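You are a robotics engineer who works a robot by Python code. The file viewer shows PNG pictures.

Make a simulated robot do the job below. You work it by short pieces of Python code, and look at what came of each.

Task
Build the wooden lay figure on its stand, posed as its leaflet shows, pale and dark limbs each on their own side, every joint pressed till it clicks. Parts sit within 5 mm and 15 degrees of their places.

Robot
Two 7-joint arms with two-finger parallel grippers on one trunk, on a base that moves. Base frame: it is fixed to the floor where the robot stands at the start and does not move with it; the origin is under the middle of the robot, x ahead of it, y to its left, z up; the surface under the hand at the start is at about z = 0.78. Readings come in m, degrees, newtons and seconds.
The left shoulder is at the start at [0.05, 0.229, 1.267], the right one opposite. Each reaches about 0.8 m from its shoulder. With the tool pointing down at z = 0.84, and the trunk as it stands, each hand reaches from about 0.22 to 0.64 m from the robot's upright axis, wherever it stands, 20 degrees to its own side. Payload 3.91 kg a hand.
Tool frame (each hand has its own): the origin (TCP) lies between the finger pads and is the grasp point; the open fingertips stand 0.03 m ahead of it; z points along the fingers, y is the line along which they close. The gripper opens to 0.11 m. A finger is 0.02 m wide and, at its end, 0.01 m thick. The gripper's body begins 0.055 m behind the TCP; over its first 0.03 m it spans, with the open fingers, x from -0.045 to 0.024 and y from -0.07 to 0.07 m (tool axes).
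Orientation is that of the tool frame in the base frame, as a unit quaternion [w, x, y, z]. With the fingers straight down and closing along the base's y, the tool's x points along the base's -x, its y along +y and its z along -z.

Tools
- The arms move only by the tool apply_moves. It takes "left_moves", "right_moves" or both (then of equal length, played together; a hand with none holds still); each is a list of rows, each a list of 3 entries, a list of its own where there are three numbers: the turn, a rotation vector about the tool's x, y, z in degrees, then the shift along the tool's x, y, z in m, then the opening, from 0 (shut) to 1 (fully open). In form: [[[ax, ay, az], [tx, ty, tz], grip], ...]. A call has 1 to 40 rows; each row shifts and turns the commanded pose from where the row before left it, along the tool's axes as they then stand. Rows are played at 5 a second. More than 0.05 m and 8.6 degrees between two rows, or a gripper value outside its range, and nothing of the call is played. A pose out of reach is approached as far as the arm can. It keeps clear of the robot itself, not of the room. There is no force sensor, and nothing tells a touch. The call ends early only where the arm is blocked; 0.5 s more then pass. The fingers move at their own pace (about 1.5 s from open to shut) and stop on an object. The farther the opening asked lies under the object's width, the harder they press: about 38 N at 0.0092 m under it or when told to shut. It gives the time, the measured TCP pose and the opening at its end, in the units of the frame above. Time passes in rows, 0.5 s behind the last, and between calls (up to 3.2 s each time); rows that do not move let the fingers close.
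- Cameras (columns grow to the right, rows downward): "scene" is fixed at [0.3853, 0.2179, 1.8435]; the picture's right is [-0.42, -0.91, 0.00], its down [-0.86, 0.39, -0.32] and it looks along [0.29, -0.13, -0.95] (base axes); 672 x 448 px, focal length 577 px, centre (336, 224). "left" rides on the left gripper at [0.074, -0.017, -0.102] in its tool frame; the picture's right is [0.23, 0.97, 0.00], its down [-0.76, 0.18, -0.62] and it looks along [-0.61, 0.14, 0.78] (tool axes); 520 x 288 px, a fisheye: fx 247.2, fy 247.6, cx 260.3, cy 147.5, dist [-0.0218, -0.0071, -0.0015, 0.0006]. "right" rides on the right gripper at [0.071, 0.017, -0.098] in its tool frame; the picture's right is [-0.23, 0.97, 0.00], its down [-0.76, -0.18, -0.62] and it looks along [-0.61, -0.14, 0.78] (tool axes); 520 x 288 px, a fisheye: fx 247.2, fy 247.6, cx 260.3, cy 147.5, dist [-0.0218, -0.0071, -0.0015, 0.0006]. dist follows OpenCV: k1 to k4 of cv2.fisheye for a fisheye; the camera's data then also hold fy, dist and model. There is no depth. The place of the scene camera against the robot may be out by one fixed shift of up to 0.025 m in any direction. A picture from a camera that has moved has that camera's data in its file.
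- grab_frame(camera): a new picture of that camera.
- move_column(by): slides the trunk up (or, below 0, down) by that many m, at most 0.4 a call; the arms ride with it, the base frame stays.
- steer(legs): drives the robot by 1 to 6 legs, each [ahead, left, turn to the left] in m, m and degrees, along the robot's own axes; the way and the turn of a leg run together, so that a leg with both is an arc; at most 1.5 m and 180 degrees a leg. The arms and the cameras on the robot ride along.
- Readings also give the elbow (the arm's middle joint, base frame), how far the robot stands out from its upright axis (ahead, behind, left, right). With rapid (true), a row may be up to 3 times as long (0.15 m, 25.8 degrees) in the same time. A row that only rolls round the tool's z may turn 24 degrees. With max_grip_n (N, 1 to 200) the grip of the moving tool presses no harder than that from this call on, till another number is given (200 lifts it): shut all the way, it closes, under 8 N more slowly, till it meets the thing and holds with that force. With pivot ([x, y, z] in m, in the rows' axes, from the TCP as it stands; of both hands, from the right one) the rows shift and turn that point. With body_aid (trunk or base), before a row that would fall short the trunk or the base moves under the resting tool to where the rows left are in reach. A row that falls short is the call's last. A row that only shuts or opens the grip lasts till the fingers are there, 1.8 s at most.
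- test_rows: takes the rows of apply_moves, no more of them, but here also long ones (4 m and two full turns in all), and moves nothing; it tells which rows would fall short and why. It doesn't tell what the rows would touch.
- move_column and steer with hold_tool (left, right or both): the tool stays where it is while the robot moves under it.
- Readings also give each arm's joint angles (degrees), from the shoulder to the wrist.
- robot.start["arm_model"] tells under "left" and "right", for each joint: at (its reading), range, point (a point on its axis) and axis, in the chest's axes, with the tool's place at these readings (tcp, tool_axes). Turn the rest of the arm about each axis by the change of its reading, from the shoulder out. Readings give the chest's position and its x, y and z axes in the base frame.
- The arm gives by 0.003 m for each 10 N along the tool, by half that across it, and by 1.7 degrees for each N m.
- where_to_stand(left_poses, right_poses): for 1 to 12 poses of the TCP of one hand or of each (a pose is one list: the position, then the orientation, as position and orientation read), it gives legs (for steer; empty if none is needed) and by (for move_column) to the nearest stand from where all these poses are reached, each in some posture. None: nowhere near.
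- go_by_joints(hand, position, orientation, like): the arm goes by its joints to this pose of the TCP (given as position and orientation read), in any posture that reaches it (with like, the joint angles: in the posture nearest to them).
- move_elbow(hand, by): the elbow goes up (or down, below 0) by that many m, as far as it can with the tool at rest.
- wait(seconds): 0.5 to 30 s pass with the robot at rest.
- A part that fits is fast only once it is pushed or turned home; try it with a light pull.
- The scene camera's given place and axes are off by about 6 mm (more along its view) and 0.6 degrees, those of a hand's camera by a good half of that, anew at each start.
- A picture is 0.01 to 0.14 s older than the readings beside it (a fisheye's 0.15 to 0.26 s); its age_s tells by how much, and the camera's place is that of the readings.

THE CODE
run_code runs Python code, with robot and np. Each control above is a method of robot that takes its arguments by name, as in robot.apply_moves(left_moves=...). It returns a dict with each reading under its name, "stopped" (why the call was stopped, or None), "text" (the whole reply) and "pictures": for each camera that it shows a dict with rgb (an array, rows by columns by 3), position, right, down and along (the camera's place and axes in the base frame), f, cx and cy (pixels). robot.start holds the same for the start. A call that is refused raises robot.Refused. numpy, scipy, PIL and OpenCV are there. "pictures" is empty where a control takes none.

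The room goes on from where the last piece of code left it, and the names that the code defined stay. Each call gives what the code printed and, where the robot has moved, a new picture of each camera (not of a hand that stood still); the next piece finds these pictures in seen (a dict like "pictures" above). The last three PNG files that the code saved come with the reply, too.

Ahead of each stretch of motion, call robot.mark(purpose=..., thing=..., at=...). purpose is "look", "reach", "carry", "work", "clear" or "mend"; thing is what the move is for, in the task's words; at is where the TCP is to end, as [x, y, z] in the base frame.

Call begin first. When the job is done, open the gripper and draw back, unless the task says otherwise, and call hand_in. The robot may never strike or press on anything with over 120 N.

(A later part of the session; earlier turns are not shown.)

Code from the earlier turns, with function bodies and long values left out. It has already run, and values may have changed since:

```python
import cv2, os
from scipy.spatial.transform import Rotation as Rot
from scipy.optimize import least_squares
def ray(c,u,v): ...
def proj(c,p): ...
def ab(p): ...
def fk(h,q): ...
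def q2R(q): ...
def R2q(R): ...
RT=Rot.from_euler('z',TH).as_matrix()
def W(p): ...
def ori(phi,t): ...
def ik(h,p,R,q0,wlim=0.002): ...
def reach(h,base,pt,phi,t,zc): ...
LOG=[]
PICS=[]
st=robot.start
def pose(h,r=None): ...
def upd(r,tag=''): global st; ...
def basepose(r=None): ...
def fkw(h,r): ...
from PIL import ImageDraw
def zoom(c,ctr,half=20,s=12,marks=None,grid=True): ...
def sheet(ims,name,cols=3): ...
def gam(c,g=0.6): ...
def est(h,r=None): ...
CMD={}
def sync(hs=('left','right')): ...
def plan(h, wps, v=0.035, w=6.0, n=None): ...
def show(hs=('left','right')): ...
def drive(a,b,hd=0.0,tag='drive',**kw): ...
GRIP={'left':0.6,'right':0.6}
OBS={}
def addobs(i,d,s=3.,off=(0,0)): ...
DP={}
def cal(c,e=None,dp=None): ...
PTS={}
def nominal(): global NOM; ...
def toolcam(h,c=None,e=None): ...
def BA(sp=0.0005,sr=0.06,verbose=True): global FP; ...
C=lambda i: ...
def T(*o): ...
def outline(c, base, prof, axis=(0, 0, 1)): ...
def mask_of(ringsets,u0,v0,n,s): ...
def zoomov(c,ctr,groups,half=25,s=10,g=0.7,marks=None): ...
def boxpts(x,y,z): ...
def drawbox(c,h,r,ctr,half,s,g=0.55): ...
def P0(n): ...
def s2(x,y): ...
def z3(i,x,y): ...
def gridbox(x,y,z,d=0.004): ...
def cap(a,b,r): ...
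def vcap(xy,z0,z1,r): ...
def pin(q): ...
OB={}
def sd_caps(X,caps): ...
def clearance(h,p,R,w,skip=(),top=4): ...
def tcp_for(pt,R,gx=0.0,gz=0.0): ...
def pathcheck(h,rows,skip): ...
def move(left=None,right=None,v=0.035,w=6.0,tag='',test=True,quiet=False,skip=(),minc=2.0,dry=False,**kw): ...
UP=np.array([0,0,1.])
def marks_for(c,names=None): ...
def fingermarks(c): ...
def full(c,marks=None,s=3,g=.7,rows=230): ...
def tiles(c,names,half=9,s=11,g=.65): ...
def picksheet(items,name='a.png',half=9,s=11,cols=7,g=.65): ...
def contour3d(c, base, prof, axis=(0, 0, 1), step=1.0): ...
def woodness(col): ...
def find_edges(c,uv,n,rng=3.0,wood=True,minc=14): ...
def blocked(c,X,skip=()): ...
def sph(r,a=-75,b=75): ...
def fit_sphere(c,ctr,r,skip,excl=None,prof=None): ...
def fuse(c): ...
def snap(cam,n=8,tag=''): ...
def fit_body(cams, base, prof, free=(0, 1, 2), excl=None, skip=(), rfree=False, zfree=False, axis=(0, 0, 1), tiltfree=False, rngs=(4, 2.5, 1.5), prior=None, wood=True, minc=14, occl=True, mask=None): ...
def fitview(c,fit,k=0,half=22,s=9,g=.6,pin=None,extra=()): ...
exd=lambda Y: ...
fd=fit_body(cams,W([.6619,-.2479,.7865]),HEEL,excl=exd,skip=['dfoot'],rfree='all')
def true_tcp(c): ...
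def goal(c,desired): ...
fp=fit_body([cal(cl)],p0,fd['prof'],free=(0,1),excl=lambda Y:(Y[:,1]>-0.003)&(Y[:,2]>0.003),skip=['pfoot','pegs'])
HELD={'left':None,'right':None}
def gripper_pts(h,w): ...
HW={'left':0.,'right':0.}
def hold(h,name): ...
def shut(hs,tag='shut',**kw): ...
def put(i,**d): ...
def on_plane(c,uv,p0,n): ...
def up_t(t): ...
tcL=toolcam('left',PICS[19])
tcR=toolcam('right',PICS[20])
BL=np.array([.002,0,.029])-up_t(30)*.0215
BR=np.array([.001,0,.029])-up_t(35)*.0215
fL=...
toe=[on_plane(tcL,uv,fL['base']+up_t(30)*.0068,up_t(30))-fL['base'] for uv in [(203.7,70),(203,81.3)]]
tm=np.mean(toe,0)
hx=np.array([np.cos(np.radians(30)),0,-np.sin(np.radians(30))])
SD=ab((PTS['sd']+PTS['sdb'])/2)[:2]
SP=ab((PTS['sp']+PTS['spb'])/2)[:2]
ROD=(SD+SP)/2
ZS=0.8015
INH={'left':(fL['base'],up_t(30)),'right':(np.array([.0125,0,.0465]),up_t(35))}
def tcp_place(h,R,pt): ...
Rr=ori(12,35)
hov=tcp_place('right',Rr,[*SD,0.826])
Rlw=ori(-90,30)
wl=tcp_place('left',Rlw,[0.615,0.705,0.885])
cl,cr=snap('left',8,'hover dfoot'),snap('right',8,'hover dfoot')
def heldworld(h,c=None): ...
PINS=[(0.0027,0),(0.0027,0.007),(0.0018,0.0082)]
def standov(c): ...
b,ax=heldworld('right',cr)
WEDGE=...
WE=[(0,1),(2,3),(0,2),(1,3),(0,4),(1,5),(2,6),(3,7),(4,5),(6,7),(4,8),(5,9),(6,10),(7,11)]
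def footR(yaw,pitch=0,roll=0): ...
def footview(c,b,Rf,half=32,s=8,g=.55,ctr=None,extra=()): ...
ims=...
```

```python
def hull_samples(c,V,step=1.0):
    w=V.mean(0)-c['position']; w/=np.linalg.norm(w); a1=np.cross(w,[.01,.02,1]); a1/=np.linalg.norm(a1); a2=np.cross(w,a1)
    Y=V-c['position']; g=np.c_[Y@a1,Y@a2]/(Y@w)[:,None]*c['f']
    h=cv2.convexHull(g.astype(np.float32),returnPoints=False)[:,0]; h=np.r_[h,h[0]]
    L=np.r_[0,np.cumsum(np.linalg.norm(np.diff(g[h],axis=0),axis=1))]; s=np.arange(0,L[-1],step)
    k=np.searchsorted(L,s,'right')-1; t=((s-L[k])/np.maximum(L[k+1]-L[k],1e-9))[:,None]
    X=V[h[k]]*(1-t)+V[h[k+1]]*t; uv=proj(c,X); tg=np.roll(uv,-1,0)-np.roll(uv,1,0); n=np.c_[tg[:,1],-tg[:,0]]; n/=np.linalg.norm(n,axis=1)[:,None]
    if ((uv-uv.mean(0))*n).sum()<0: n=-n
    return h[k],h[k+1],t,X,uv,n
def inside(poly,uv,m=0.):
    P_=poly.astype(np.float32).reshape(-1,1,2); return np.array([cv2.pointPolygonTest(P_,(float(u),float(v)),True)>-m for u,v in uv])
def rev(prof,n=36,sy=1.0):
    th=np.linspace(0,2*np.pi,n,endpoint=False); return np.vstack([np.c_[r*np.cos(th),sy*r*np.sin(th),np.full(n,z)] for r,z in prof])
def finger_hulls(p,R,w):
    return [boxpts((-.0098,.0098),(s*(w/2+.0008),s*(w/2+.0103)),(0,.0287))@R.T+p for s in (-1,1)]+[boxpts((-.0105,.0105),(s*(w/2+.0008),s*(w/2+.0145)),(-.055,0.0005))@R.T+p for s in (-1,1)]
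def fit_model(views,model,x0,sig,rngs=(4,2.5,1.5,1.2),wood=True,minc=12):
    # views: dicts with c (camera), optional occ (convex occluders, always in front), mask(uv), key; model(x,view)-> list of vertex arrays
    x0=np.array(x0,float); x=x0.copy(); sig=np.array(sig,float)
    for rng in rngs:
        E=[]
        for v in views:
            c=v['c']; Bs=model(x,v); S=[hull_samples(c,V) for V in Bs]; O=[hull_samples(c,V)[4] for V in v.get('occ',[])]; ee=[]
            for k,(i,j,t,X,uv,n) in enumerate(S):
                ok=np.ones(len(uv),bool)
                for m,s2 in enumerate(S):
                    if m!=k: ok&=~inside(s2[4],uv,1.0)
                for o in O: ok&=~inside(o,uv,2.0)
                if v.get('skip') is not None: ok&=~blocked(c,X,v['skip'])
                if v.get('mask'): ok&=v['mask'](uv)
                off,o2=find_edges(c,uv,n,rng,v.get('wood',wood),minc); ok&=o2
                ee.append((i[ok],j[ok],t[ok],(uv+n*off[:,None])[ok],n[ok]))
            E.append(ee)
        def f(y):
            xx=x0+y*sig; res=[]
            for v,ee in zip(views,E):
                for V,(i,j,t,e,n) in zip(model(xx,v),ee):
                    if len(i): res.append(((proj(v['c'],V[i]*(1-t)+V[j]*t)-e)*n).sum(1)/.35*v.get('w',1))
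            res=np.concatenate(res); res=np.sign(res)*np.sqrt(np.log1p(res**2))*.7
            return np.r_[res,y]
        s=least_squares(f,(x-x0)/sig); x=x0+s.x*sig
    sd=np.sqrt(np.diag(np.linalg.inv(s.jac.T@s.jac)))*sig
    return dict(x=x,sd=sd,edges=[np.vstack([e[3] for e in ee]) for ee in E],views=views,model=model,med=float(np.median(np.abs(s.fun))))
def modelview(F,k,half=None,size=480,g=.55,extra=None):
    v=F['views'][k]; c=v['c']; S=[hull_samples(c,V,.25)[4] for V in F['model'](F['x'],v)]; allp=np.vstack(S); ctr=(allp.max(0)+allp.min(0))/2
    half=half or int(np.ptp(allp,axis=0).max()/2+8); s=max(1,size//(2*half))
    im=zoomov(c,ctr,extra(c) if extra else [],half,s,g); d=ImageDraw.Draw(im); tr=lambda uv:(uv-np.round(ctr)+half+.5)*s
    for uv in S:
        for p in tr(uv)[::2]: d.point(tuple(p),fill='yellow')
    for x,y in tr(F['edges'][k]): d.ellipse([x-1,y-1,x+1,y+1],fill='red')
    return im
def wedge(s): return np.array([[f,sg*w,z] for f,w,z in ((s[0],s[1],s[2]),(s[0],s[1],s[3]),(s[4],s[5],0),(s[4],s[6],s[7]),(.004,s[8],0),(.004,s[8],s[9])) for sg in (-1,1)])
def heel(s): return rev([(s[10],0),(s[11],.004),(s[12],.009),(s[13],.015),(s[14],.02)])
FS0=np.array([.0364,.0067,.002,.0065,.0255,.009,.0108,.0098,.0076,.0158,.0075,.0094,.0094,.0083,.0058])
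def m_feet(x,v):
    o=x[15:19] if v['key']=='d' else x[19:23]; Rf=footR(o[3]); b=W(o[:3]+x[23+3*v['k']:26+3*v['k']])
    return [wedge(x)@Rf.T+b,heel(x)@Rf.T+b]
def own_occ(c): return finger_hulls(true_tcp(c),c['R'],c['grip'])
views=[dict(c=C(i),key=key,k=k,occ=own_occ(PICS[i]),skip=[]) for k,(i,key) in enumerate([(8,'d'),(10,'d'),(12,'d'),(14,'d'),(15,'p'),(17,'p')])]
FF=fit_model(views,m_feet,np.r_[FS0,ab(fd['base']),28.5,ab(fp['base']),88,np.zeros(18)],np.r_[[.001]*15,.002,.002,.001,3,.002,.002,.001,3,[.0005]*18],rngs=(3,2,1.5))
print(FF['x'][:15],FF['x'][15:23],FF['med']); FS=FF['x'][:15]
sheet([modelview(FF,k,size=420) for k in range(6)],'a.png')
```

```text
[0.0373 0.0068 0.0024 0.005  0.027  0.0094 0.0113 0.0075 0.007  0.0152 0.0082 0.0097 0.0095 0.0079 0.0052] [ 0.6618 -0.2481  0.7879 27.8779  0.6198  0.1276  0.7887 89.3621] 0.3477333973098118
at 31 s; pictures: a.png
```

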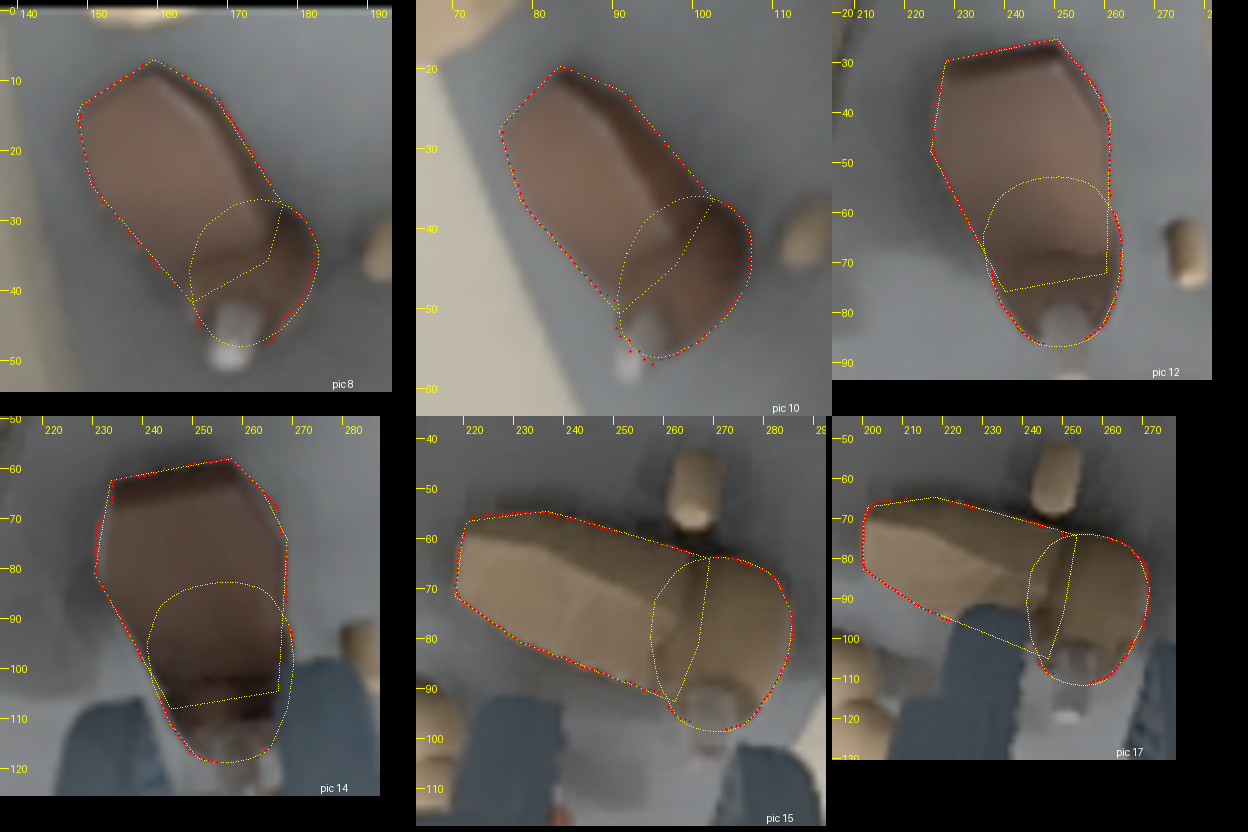

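```python
put(24,sp=(309.5,78.6),sd=(298.8,97.7),sdb=(298.8,92.2),rodb=(304.1,83.2))
put(25,rodb=(276,57.5),sdb=(249,60.3))
BA(verbose=False); print([ (n,ab(PTS[n])) for n in ('sd','sdb','sp','spb','rodb')],DP[24],DP[25])
FOOT=[wedge(FS),heel(FS)]
def toolpose(h,c):
    # pose of hand h when picture c was taken
    if c['cam']==h: return true_tcp(c),Rot.from_rotvec(DP.get(c['id'],np.zeros(6))[3:]).as_matrix()@c['R']
    o=[d for d in PICS if d['cam']==h and d['log']==c['log']]
    return toolpose(h,o[-1]) if o else est(h,LOG[c['log']][1])
def inhand_fit(h,pics,bodies,B0,R0,sigp=(.003,.001,.003),sigr=(3,3,6),masks={},rngs=(4,2.5,1.5,1.2),occ_extra={},sview=0.0005):
    # part pose in the tool frame of h: B (origin), R (axes); angles about the part's own axes
    views=[]
    for k,c in enumerate(pics):
        p,R=toolpose(h,c); w=LOG[c['log']][1][h+'_grip_width']; occ=finger_hulls(p,R,w)
        if c['cam']!=h: occ=occ+own_occ(c)
        views.append(dict(c=cal(c),p=p,R=R,k=k,own=c['cam']==h,occ=occ+occ_extra.get(c['id'],[]),mask=masks.get(c['id'])))
    def m(x,v):
        Rp=R0@Rot.from_rotvec(np.radians(x[3:6])).as_matrix(); d=0 if v['own'] else x[6+3*v['k']:9+3*v['k']]
        return [(V@Rp.T+x[:3])@v['R'].T+v['p']+d for V in bodies]
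    F=fit_model(views,m,np.r_[B0,0,0,0,np.zeros(3*len(pics))],np.r_[sigp,sigr,[sview]*(3*len(pics))],rngs)
    F['B']=F['x'][:3]; F['R']=R0@Rot.from_rotvec(np.radians(F['x'][3:6])).as_matrix()
    print(h,'B',F['B'],'+-',np.round(F['sd'][:3]*1000,2),'rot',np.round(F['x'][3:6],1),'+-',np.round(F['sd'][3:6],1),'n',[len(e) for e in F['edges']],'view shifts',np.round(F['x'][6:]*1000,1))
    return F
rodV=rev([(.003,0),(.003,.18)],12)+W([*ROD,ZS])
FD=inhand_fit('right',[PICS[25],PICS[24],PICS[21],PICS[20]],FOOT,[.0075,0,.0485],ori(12,35).T@footR(1),occ_extra={24:[rodV],25:[rodV]},masks={25:lambda uv:uv[:,1]>68,21:lambda uv:uv[:,0]<150})
FPl=inhand_fit('left',[PICS[24],PICS[25],PICS[19],PICS[21]],FOOT,[.012,0,.047],ori(-90,30).T@footR(3))
sheet([modelview(FD,k,size=400) for k in range(3)]+[modelview(FPl,k,size=400) for k in (0,1,3)],'a.png')
def partpose(h,F,c=None):
    p,R=toolpose(h,c) if c is not None else est(h)
    b=ab(p+R@F['B']); Rw=RT.T@R@F['R']
    return b,Rw
for h,F,c in (('right',FD,PICS[25]),('left',FPl,PICS[24])):
    b,Rw=partpose(h,F,c); print(h,b,'up',Rw[:,2],'toe',Rw[:,0])
```

```text
[('sd', array([0.6798, 0.5904, 0.8101])), ('sdb', array([0.6799, 0.59  , 0.8018])), ('sp', array([0.679 , 0.6306, 0.81  ])), ('spb', array([0.6794, 0.6301, 0.8023])), ('rodb', array([0.6796, 0.6101, 0.8016]))] [ 0.0001 -0.     -0.      0.     -0.0001  0.    ] [-0.0001 -0.     -0.0002 -0.      0.0002 -0.    ]
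right B [ 0.0078 -0.      0.0485] +- [0.36 0.21 0.33] rot [-0.1  0.2 -0.3] +- [0.9 0.7 0.3] n [55, 42, 47, 80] view shifts [-0.   0.   0.  -0.1 -0.1  0.1 -0.5  0.2 -0.5  0.   0.   0. ]
left B [0.0116 0.0004 0.0473] +- [0.13 0.05 0.27] rot [ 0.5 -0.  -4.5] +- [0.3 0.2 0.4] n [128, 113, 137, 137] view shifts [ 0.  -0.  -0.   0.5  0.7  1.4  0.   0.   0.   0.   0.   0. ]
right [0.6854 0.5916 0.8258] up [-0.0001 -0.0034  1.    ] toe [-0.9999 -0.0126 -0.0002]
left [0.6151 0.7032 0.8847] up [-0.0021  0.0109  0.9999] toe [-0.9996  0.0266 -0.0024]
at 31 s; pictures: a.png
```

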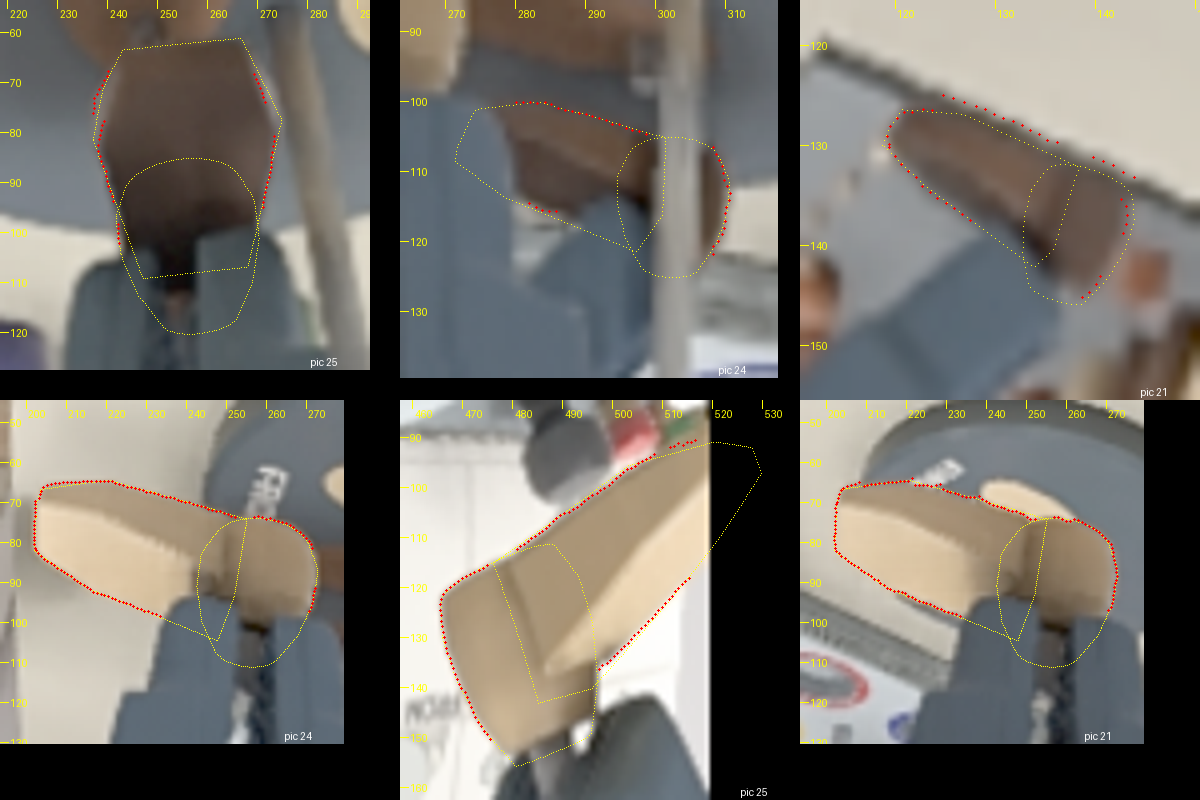

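```python
SD=np.array([.6799,.5902]); SP=np.array([.6792,.6302]); ROD=(SD+SP)/2; ZS=0.8018
b,Rw=partpose('right',FD,PICS[25])
d=np.r_[SD,0.8125]-b; print(d)
tg=CMD['right'][0]+W(d)
robot.mark(purpose='carry',thing='dark foot',at=tg.tolist())
move(right=[(tg,None,0)],v=0.005,tag='over pin',test=False)
cl,cr=snap('left',8,'over pin'),snap('right',8,'over pin')
FD2=inhand_fit('right',[cr,cl],FOOT,FD['B'],FD['R'],sigp=(.0005,.0003,.0005),sigr=(.7,.7,.5),occ_extra={cl['id']:[rodV],cr['id']:[rodV]},masks={cr['id']:lambda uv:uv[:,1]>75,cl['id']:lambda uv:uv[:,1]>97},rngs=(2,1.5))
print(partpose('right',FD2,cr)[0])
sheet([modelview(FD2,k,half=hf,size=700,extra=lambda c:[standov(c)]) for k,hf in ((0,43),(1,29))],'a.png',2)
```

```text
[-0.0055 -0.0014 -0.0133]
right at [0.6575 0.5839 0.8574] err mm [-0.9 -1.4 -0.5] deg [0.1 0.2 0. ] w 0.0047 elbow [0.334 0.36  0.966] q [11.1, 5.0, -42.1, 97.9, -6.9, -72.9, 32.6]
right B [0.0079 0.     0.0486] +- [0.37 0.15 0.42] rot [0.1 0.3 0.3] +- [0.7 0.6 0.3] n [45, 0] view shifts [0. 0. 0. 0. 0. 0.]
[0.6787 0.5885 0.8135]
at 32 s; pictures: scene, right, a.png
```

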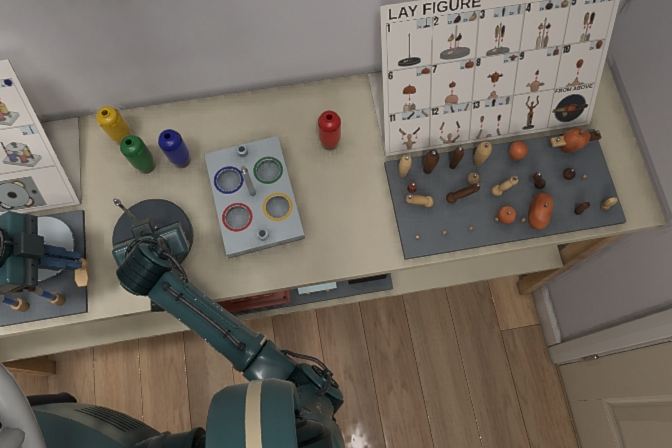

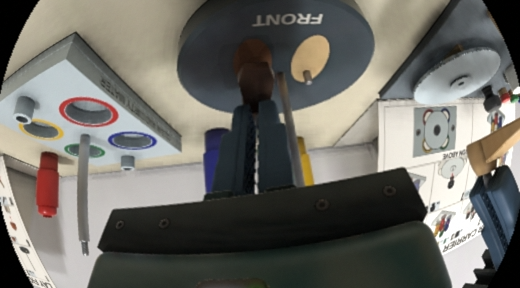

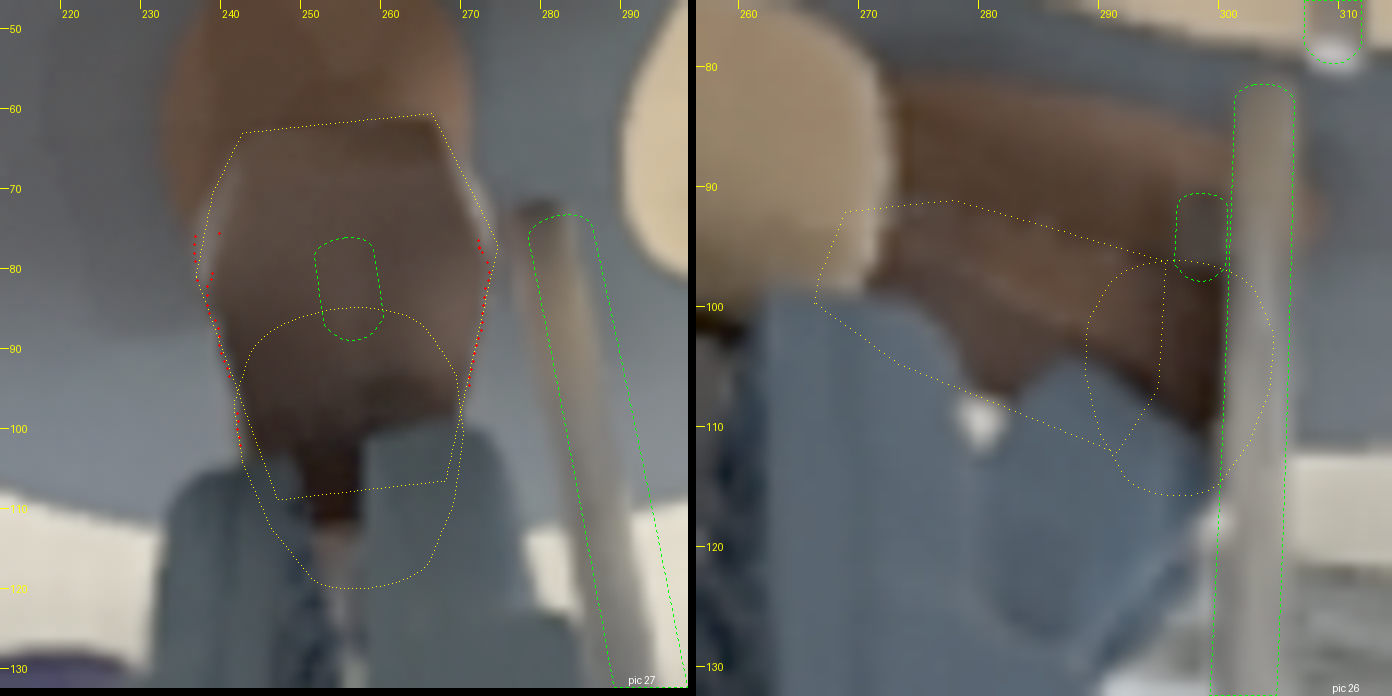

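```python
tg=CMD['right'][0]+UP*(-0.0105)
robot.mark(purpose='work',thing='dark foot',at=tg.tolist())
r=move(right=[(tg,None,0)],v=0.003,tag='insert dfoot',test=False)
print(r['text'][:900])
cl,cr=snap('left',8,'insert'),snap('right',8,'insert')
def both(name='a.png',ctrL=None,ctrR=None,pt=None,hl=29,hr=43,g=.55,ov=None):
    ims=[]
    for c,hf in ((cr,hr),(cl,hl)):
        cc=cal(c); ims.append(zoomov(cc,proj(cc,W(pt)),ov(cc) if ov else [],hf,700//(2*hf),g))
    sheet(ims,name,2)
def footov(c,xy,yaw=1,z=None):
    Rf=footR(yaw); b=W([*xy,ZS if z is None else z]); return [[hull_samples(c,V@Rf.T+b,.5)[4]] for V in FOOT]
both(pt=[*SD,0.81],ov=lambda c:[footov(c,SD),standov(c)[:1]])
```

```text
right at [0.6578 0.5842 0.8464] err mm [-0.7 -1.1 -1.1] deg [ 0.  -0.1 -0. ] w 0.0047 elbow [0.329 0.357 0.968] q [10.6, 4.9, -42.3, 96.1, -7.8, -70.7, 33.2]
time_s: 33.8
left_position: [0.779, 0.5337, 0.9321]
left_orientation: [0.159, 0.766, 0.588, -0.206]
left_grip_width: 0.0042
left_joint angles: [84.0, 46.5, -115.4, 106.8, 97.2, -37.3, -39.5]
left_elbow: [0.7343, 0.8846, 1.2351]
right_position: [0.7872, 0.3938, 0.8466]
right_orientation: [0.302, 0.025, 0.953, -0.008]
right_grip_width: 0.0047
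right_joint angles: [10.6, 4.9, -42.3, 96.1, -7.8, -70.7, 33.2]
right_elbow: [0.4106, 0.2595, 0.9682]
right joints allow a turn about the tool's z of: [10.0, -300.0]
trunk travel left (down, up): [-0.488, 0.015]
robot x, y, heading: [0.3561, 0.5254, -14.9]
stands out: [0.475, 0.295, 0.512, 0.303]
chest position: [0.3569, 0.5254, 1.2679]
chest axes: [[0.967, -0.2548, 0.0], [0.2548, 0.967, 0.0001], [-0.0001, -0.0001, 1.0]]
at 34 s; pictures: scene, right, a.png
```

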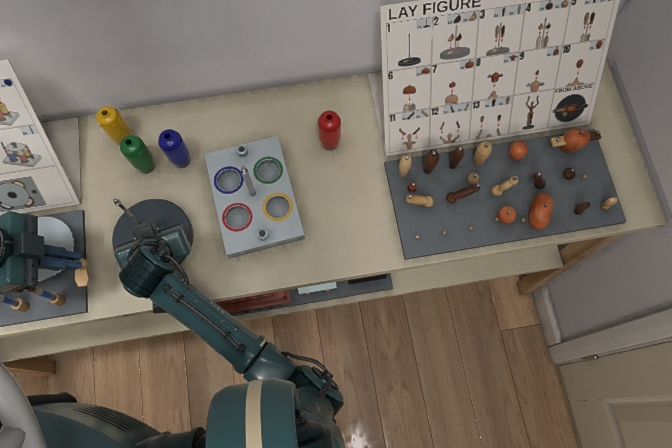

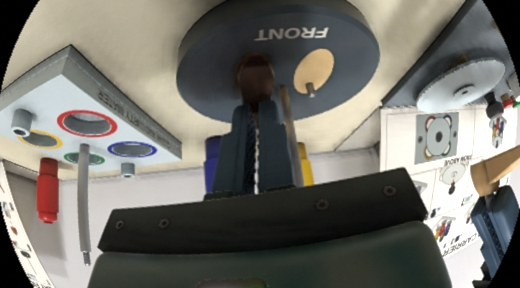

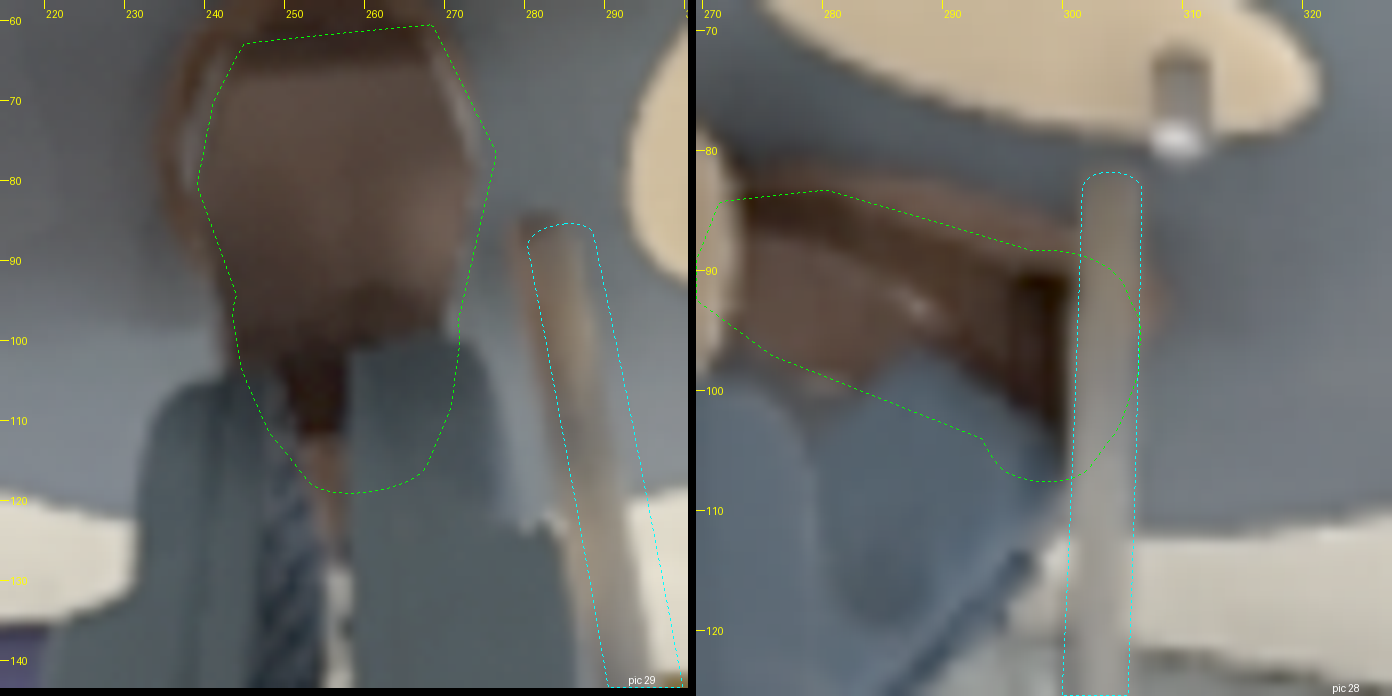

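```python
def pressdir(h):
    R=CMD[h][1]; z=R[:,2]; r=R@INH[h][0]
    Cm=0.15e-3*np.eye(3)+0.15e-3*np.outer(z,z)
    d=Cm@UP+np.cross(np.cross(r,UP)*np.radians(1.7),r)
    return -d/d[2], d[2]
def err(h): return ab(est(h)[0]-CMD[h][0])*1000
def step(h,d,tag='step',g=None):
    p,R=CMD[h]; g=GRIP[h] if g is None else g
    n=max(1,int(np.ceil(np.linalg.norm(d)/0.003)))
    r=upd(robot.apply_moves(**{h+'_moves':[[[0,0,0],(R.T@d/n).tolist(),g]]*n}),tag); CMD[h]=(p+d,R); GRIP[h]=g
    if r.get('stopped'): print(r['text']); sync([h])
    print(tag,'cmd z',round(CMD[h][0][2],4),'z',round(est(h)[0][2],4),'err',np.round(err(h),1),'w',st[h+'_grip_width'])
INH['right']=(FD['B'],FD['R'][:,2]); INH['left']=(FPl['B'],FPl['R'][:,2])
pd,cz=pressdir('right'); print(ab(pd),cz)
robot.mark(purpose='work',thing='dark foot',at=(CMD['right'][0]+pd*.002).tolist())
for k in range(4): step('right',pd*0.002,'press')
cl,cr=snap('left',8,'press'),snap('right',8,'press')
both(pt=[*SD,0.81],ov=lambda c:[footov(c,SD),standov(c)[:1]])
```

```text
[ 0.1568  0.0336 -1.    ] 0.00026427095725789984
press cmd z 0.8454 z 0.8453 err [-1.1 -0.7 -0.1] w 0.0047
press cmd z 0.8434 z 0.8453 err [-1.2 -0.6  1.8] w 0.0045
press cmd z 0.8414 z 0.8432 err [-0.9 -1.7  1.8] w 0.0045
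press cmd z 0.8394 z 0.8431 err [-0.9 -1.6  3.7] w 0.0045
at 35 s; pictures: scene, right, a.png
```

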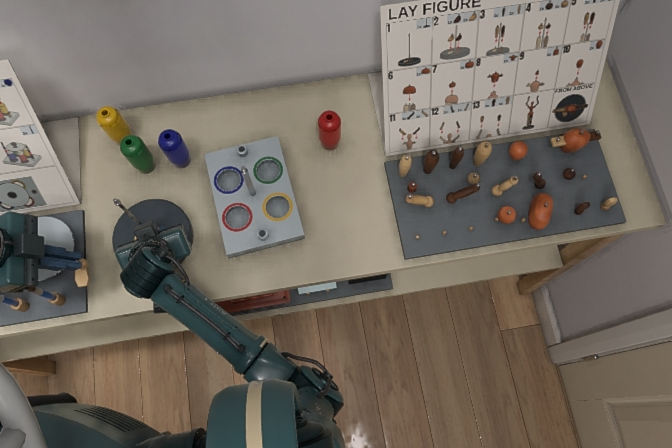

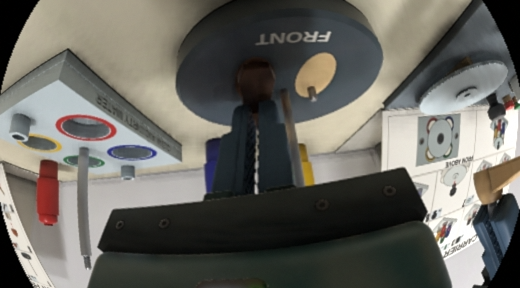

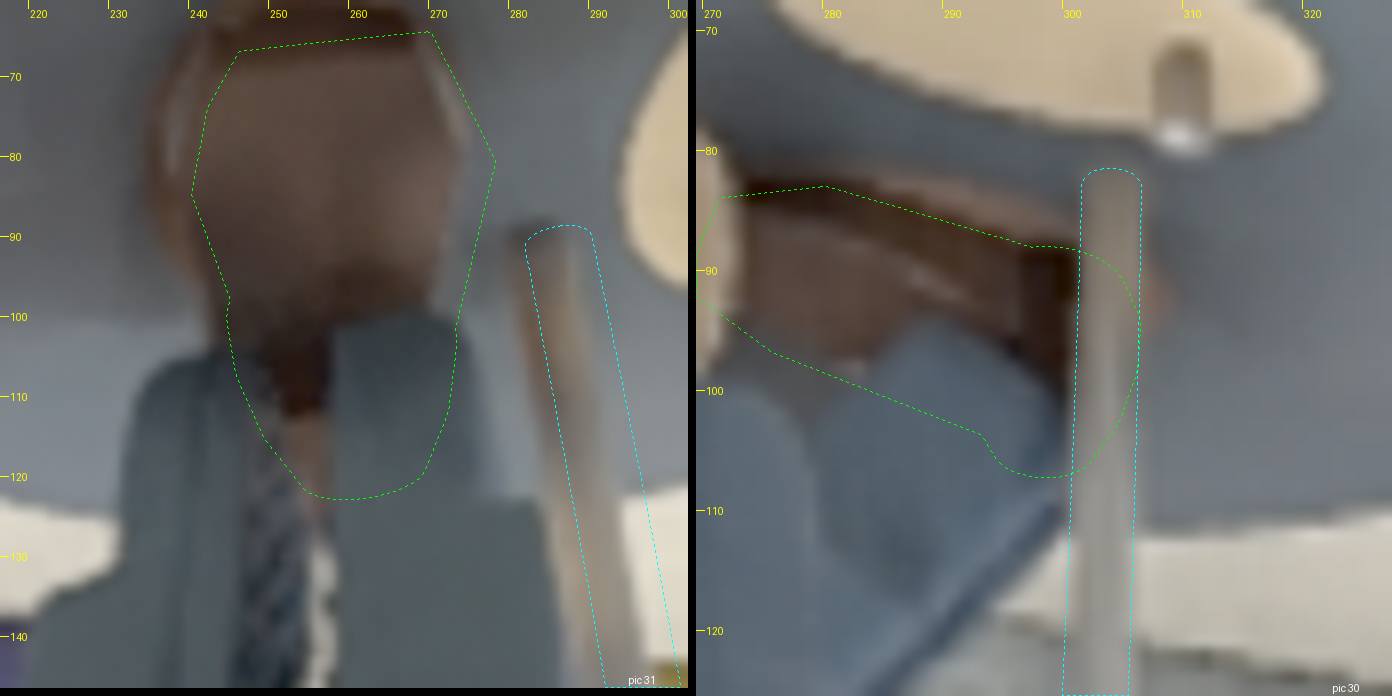

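```python
robot.mark(purpose='work',thing='dark foot',at=(CMD['right'][0]-pd*.0066).tolist())
step('right',-pd*0.0068,'pull')
cl,cr=snap('left',8,'pull'),snap('right',8,'pull')
both(pt=[*SD,0.81],ov=lambda c:[footov(c,SD),standov(c)[:1]])
```

```text
pull cmd z 0.8462 z 0.8436 err [ 0.2 -1.6 -2.6] w 0.0045
at 36 s; pictures: scene, a.png
```

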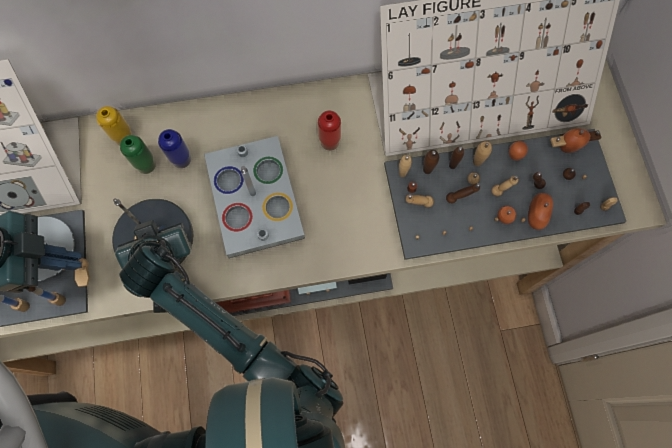

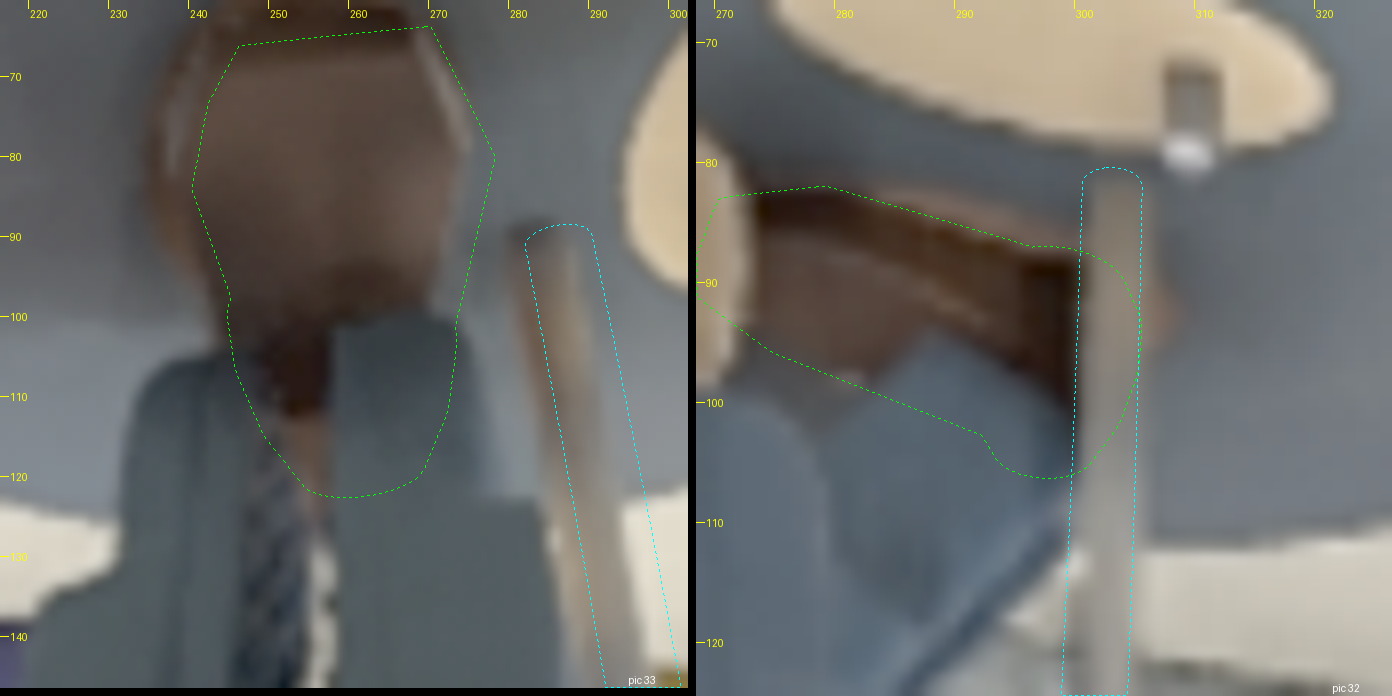

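```python
def release(h,w,relax=0.0016):
    p,R=CMD[h]; d=-UP*relax; g=w/.11
    upd(robot.apply_moves(**{h+'_moves':[[[0,0,0],(R.T@d).tolist(),GRIP[h]],[[0,0,0],[0,0,0],g],[[0,0,0],[0,0,0],g]]}),'release'); CMD[h]=(p+d,R); GRIP[h]=g
    HELD[h]=None; HW[h]=0; print('released',st[h+'_grip_width'],np.round(err(h),1))
ZS=0.801
def footOB(xy): return [vcap(xy,ZS,ZS+.011,.0095),cap([xy[0]-.01,xy[1],ZS+.004],[xy[0]-.028,xy[1],ZS],.01),vcap(xy,ZS+.02,ZS+.026,.0028)]
robot.mark(purpose='clear',thing='dark foot',at=W([0.57,0.50,0.89]).tolist())
release('right',0.0085)
OB['dfoot']=footOB(SD)
p,R=CMD['right']
move(right=[(p-R[:,2]*.012+UP*.006+W([0,-.001,0]),None,0.08),(p-R[:,2]*.05+UP*.01+W([0,-.02,0]),None,0.12),(W([0.57,0.50,0.89]),ori(10,32),0.36)],v=0.025,skip=['dfoot'],tag='clear R')
Rl=ori(-87.5,30); hov=tcp_place('left',Rl,[*SP,0.819])
robot.mark(purpose='carry',thing='pale foot',at=hov.tolist())
move(left=[(hov+W([-.005,.025,.03]),Rl,0),(hov,Rl,0)],v=0.022,tag='hover pfoot')
cl,cr=snap('left',8,'hover pfoot'),snap('right',8,'hover pfoot')
def heldov(c,h,F,bodies):
    b,Rw=partpose(h,F,cl if h=='left' else cr); return [[hull_samples(c,(V@Rw.T+b)@RT.T,.5)[4]] for V in bodies]
both(pt=[*SP,0.815],hl=43,hr=35,g=.7,ov=lambda c:[heldov(c,'left',FPl,FOOT),standov(c)[::2],footov(c,SD)])
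```

```text
released 0.0095 [-1.  -1.1 -1.1]
right rows 8 min clearance (3.2, 'finger', 'rod', 0)
right at [0.568  0.5001 0.8907] err mm [-2.   0.1  0.7] deg [0.1 0.1 0.2] w 0.0396 elbow [0.261 0.282 0.97 ] q [-3.3, 19.1, -37.7, 124.5, -3.8, -82.5, 32.7]
left rows 7 min clearance (7.6, 'finger', 'rod', 6)
left at [0.6793 0.642  0.8665] err mm [ 1.  -1.8  0.8] deg [-0.3 -0.3 -0.2] w 0.0042 elbow [0.531 0.952 1.183] q [74.2, 26.6, -111.7, 81.7, 101.8, -34.7, -43.3]
at 41 s; pictures: scene, right, left, a.png
```

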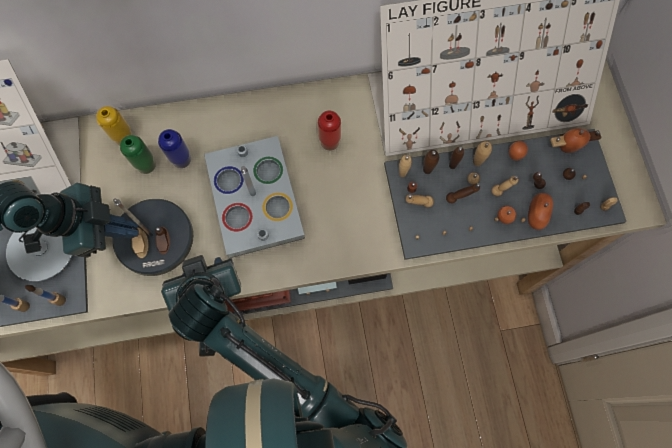

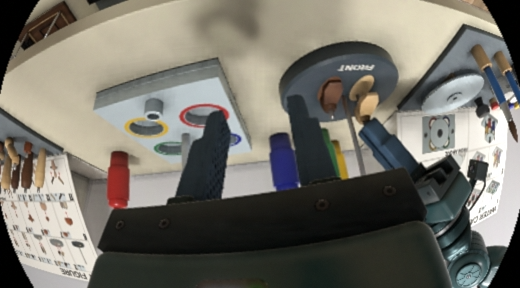

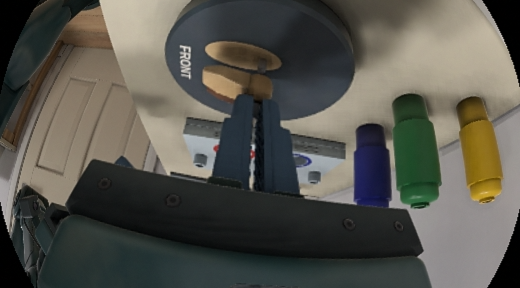

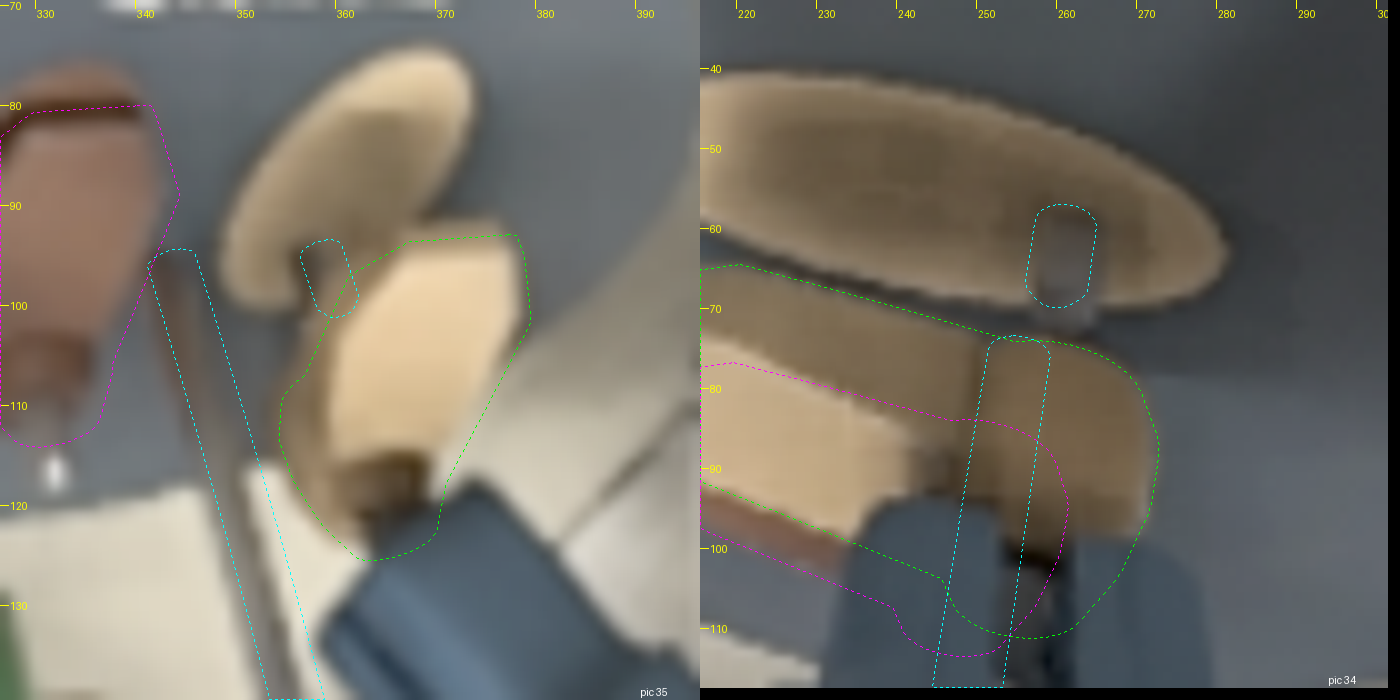

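```python
def fit_model(views,model,x0,sig,rngs=(4,2.5,1.5,1.2),wood=True,minc=12,woods=None):
    x0=np.array(x0,float); x=x0.copy(); sig=np.array(sig,float)
    for rng in rngs:
        E=[]
        for v in views:
            c=v['c']; Bs=model(x,v); S=[hull_samples(c,V) for V in Bs]; O=[hull_samples(c,V)[4] for V in v.get('occ',[])]; ee=[]
            for k,(i,j,t,X,uv,n) in enumerate(S):
                ok=np.ones(len(uv),bool)
                for m,s2 in enumerate(S):
                    if m!=k and (woods is None or woods[m]!='flat'): ok&=~inside(s2[4],uv,1.0)
                for o in O: ok&=~inside(o,uv,2.0)
                if v.get('skip') is not None: ok&=~blocked(c,X,v['skip'])
                if v.get('mask'): ok&=v['mask'](uv)
                if c['cam']!='scene': ok&=uv[:,1]<(158+(uv[:,0]-90)*0.137 if c['cam']=='left' else 165+(410-uv[:,0])*0.135)+np.where((uv[:,0]<60)|(uv[:,0]>440),100,0)
                wd=v.get('wood',wood) if woods is None else bool(woods[k])
                off,o2=find_edges(c,uv,n,rng,wd,minc); ok&=o2
                ee.append((i[ok],j[ok],t[ok],(uv+n*off[:,None])[ok],n[ok]))
            E.append(ee)
        def f(y):
            xx=x0+y*sig; res=[np.zeros(0)]
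            for v,ee in zip(views,E):
                for V,(i,j,t,e,n) in zip(model(xx,v),ee):
                    if len(i): res.append(((proj(v['c'],V[i]*(1-t)+V[j]*t)-e)*n).sum(1)/.35*v.get('w',1))
            res=np.concatenate(res); res=np.sign(res)*np.sqrt(np.log1p(res**2))*.7
            return np.r_[res,y]
        s=least_squares(f,(x-x0)/sig); x=x0+s.x*sig
    sd=np.sqrt(np.diag(np.linalg.inv(s.jac.T@s.jac)))*sig
    return dict(x=x,sd=sd,edges=[np.vstack([e[3] for e in ee]) for ee in E],cnt=[[len(e[3]) for e in ee] for ee in E],views=views,model=model,med=float(np.median(np.abs(s.fun))))
def placeV(bodies,b,Rw=None):
    Rw=np.eye(3) if Rw is None else Rw
    return [(V@Rw.T+np.array(b))@RT.T for V in bodies]
def Rz(d): return Rot.from_euler('z',d,degrees=True).as_matrix()
def align(h,pics,bodies,statics,woods,sigp=(.0006,.0004,.0006),sigr=(.8,.8,.8),occ=(),rngs=(4,2.5,1.5,1.2),masks={},ss=.0013):
    B0,R0=INF[h]; p,R=toolpose(h,pics[0]); w=pics[0]['grip'] if pics[0]['cam']==h else st[h+'_grip_width']; views=[]
    for k,c in enumerate(pics):
        o=finger_hulls(p,R,w)+list(occ)
        if c['cam']!=h and c['cam']!='scene':
            o=o+own_occ(c)+[boxpts((-.045,.024),(-.062,.062),(-.125,-.055))@R.T+p]
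            if HELD[c['cam']] is not None: o.append(HELD[c['cam']]@c['R'].T+c['tcp'])
        views.append(dict(c=cal(c),k=k,occ=o,mask=masks.get(c['cam'])))
    def m(x,v):
        Rp=R0@Rot.from_rotvec(np.radians(x[3:6])).as_matrix(); sh=W(x[6:9]); so=W(x[6+3*v['k']:9+3*v['k']])
        return [(V@Rp.T+x[:3])@R.T+p+sh-so for V in bodies]+[V-so for V in statics]
    F=fit_model(views,m,np.r_[B0,0,0,0,np.zeros(3*len(pics))],np.r_[sigp,sigr,[ss]*(3*len(pics))],rngs,woods=[True]*len(bodies)+list(woods))
    x=F['x']; F['B']=x[:3]; F['R']=R0@Rot.from_rotvec(np.radians(x[3:6])).as_matrix(); F['b']=ab(p+R@x[:3])+x[6:9]; F['Rw']=RT.T@R@F['R']
    print(h,'part at',F['b'],'up',F['Rw'][:,2],'yaw',round(np.degrees(np.arctan2(F['Rw'][1,0],F['Rw'][0,0])),1),'| dB',np.round((x[:3]-B0)*1000,1),np.round(x[3:6],1),'shifts',np.round(x[6:]*1000,1),'sd',np.round(F['sd'][6:9]*1000,2),F['cnt'])
    return F
def alignview(F,pt,halves,name='a.png',g=.6,size=700):
    ims=[]
    for k,v in enumerate(F['views']):
        c=v['c']; ctr=proj(c,W(pt)); half=halves[k]; s=size//(2*half); im=zoom(gam(c,g),ctr,half,s); d=ImageDraw.Draw(im); tr=lambda uv:(uv-np.round(ctr)+half+.5)*s
        for V in F['model'](F['x'],v):
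            for q in tr(hull_samples(c,V,.5)[4]): d.point(tuple(q),fill='yellow')
        for x,y in tr(F['edges'][k]): d.ellipse([x-1,y-1,x+1,y+1],fill='red')
        ims.append(im)
    sheet(ims,name,len(ims))
INF={'left':(FPl['B'],FPl['R'])}
# footprint ellipse from earlier, well localised pictures
th_=np.linspace(0,2*np.pi,60,endpoint=False)
def ell(x): return (np.c_[x[2]*np.cos(th_),x[3]*np.sin(th_),np.zeros(60)]@Rz(x[4]).T+[x[0],x[1],x[5]])@RT.T
FE=fit_model([dict(c=C(i),occ=[rev([(.003,0),(.003,.01)])+W([*SP,ZS]),rodV]) for i in (22,24,25,5)],lambda x,v:[ell(x)],[SP[0]-.014,SP[1],.028,.013,1,.802],[.003,.003,.003,.003,3,.002]); print(FE['x'],FE['cnt'])
pinV=lambda b: placeV([rev(PINS,16)],b)[0]
rodS=placeV([rev([(.003,0),(.003,.06)],16)],[*ROD,ZS])[0]
A=align('left',[cl,cr],FOOT,[ell(FE['x']),pinV([*SP,.8018]),rodS]+placeV(FOOT,[*SD,ZS],Rz(181)),['flat',False,False,True,True])
alignview(A,[*SP,.815],(50,35))
```

```text
[0.6656 0.6296 0.0275 0.0133 0.3513 0.8002] [[58], [96], [127], [36]]
left part at [0.6793 0.6282 0.8187] up [-0.0151  0.01    0.9998] yaw -178.5 | dB [-0.1 -0.2  0. ] [-0.2  0.6  0.7] shifts [-0.7  0.3 -0.5 -0.1  1.8 -0.1] sd [0.06 0.2  0.18] [[70, 31, 163, 31, 7, 36, 0], [35, 22, 61, 10, 96, 47, 33]]
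at 41 s; pictures: a.png
```

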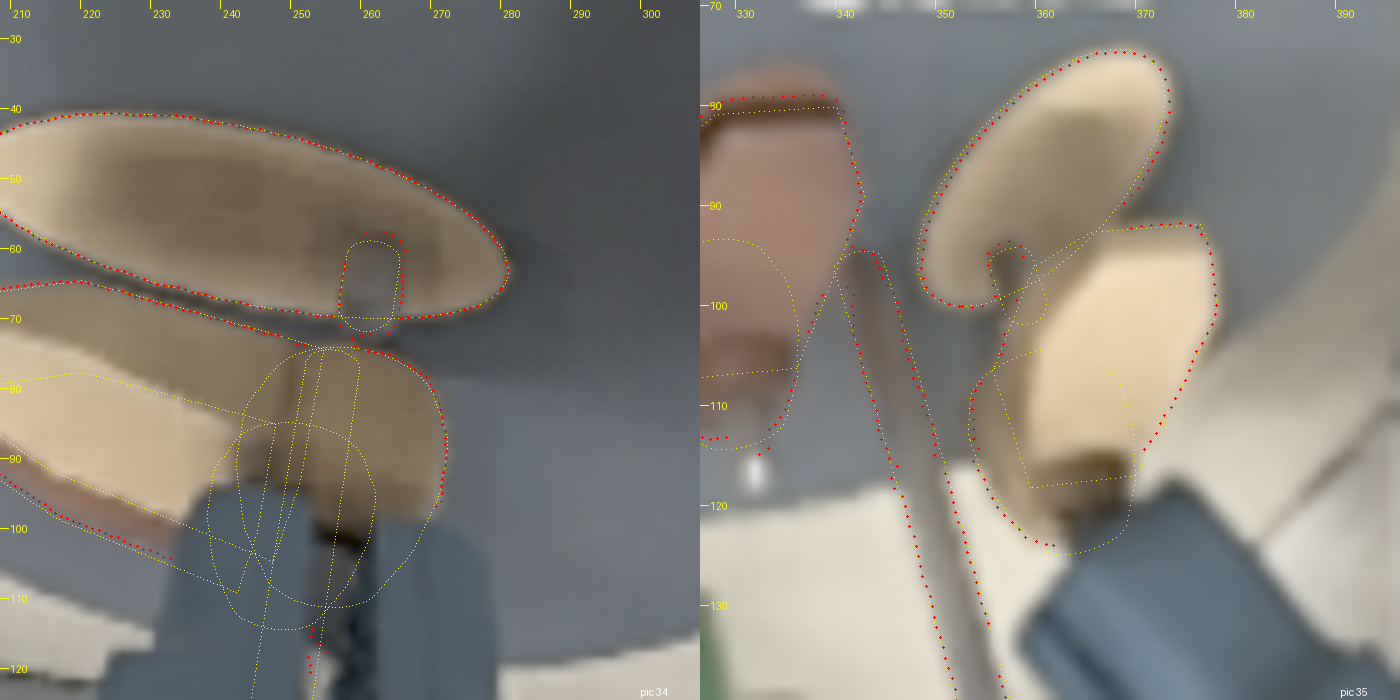

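```python
def seat(h,A,target,thing,f1=6,f2=22,fp=6,pinlen=0.011,R=None,pull=True):
    # target: home place of the part's base (table frame)
    INF[h]=(A['B'],A['R']); INH[h]=(A['B'],A['R'][:,2])
    p,R0=CMD[h]; R=R0 if R is None else R; d=np.array(target)-A['b']; e0=err(h)
    home=p+W(d)+(R0-R)@A['B']; robot.mark(purpose='carry',thing=thing,at=(home+UP*.003).tolist())
    top=min(pinlen+.002,-d[2])
    move(**{h:[(home+UP*top,R,None),(home+UP*.0035,R,None)]},v=0.004,test=False,quiet=True,tag='insert '+thing)
    e1=err(h); print('inserted: err change',np.round(e1-e0,1))
    if (e1-e0)[2]>2.2: print('NOT IN'); return False
    return press(h,home,thing,e0,f1,f2,fp,pull)
def press(h,home,thing,e0,f1=6,f2=22,fp=6,pull=True):
    pd,cz=pressdir(h); robot.mark(purpose='work',thing=thing,at=home.tolist())
    step(h,home+UP*.001+pd*cz*f1-CMD[h][0],'touch'); z1=est(h)[0][2]
    step(h,home+pd*cz*f2-CMD[h][0],'press'); z2=est(h)[0][2]; dfl=(err(h)-e0)[2]/1000
    print('travel',round((z1-z2)*1000,1),'force',round(dfl/cz,1),'z below planned home',round((home[2]+e0[2]/1000-z2)*1000,1))
    if not pull: return
    step(h,-pd*(dfl+cz*fp),'pull'); z3_=est(h)[0][2]; print('rise in pull',round((z3_-z2)*1000,1),'of',round(cz*fp*1000,1))
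    return z1-z2,z3_-z2
SP=np.array([.6793,.6300]); ZS=0.8
seat('left',A,[*SP,ZS],'pale foot')
cl,cr=snap('left',8,'pfoot in'),snap('right',8,'pfoot in')
A=align('left',[cl,cr],FOOT,[ell(FE['x']),rodS]+placeV(FOOT,[*SD,ZS],Rz(181)),['flat',False,True,True])
alignview(A,[*SP,.81],(50,35))
```

```text
inserted: err change [-0.5  0.6 -0.1]
touch cmd z 0.8464 z 0.8482 err [ 0.6 -1.3  1.7] w 0.0042
press cmd z 0.8412 z 0.8486 err [ 0.9 -1.5  7.4] w 0.0042
travel -0.4 force 24.9 z below planned home -0.8
pull cmd z 0.8494 z 0.8481 err [ 1.5 -2.  -1.3] w 0.0042
rise in pull -0.5 of 1.6
left part at [0.6798 0.6302 0.8003] up [-0.0107  0.0084  0.9999] yaw -178.4 | dB [ 0.1 -0.1 -0.2] [ 0.2 -0.1  0.1] shifts [-0.4 -0.3 -0.9  0.1  1.8 -0.3] sd [0.07 0.2  0.16] [[89, 24, 104, 0, 67, 0], [52, 20, 40, 103, 49, 33]]
at 45 s; pictures: scene, left, a.png
```

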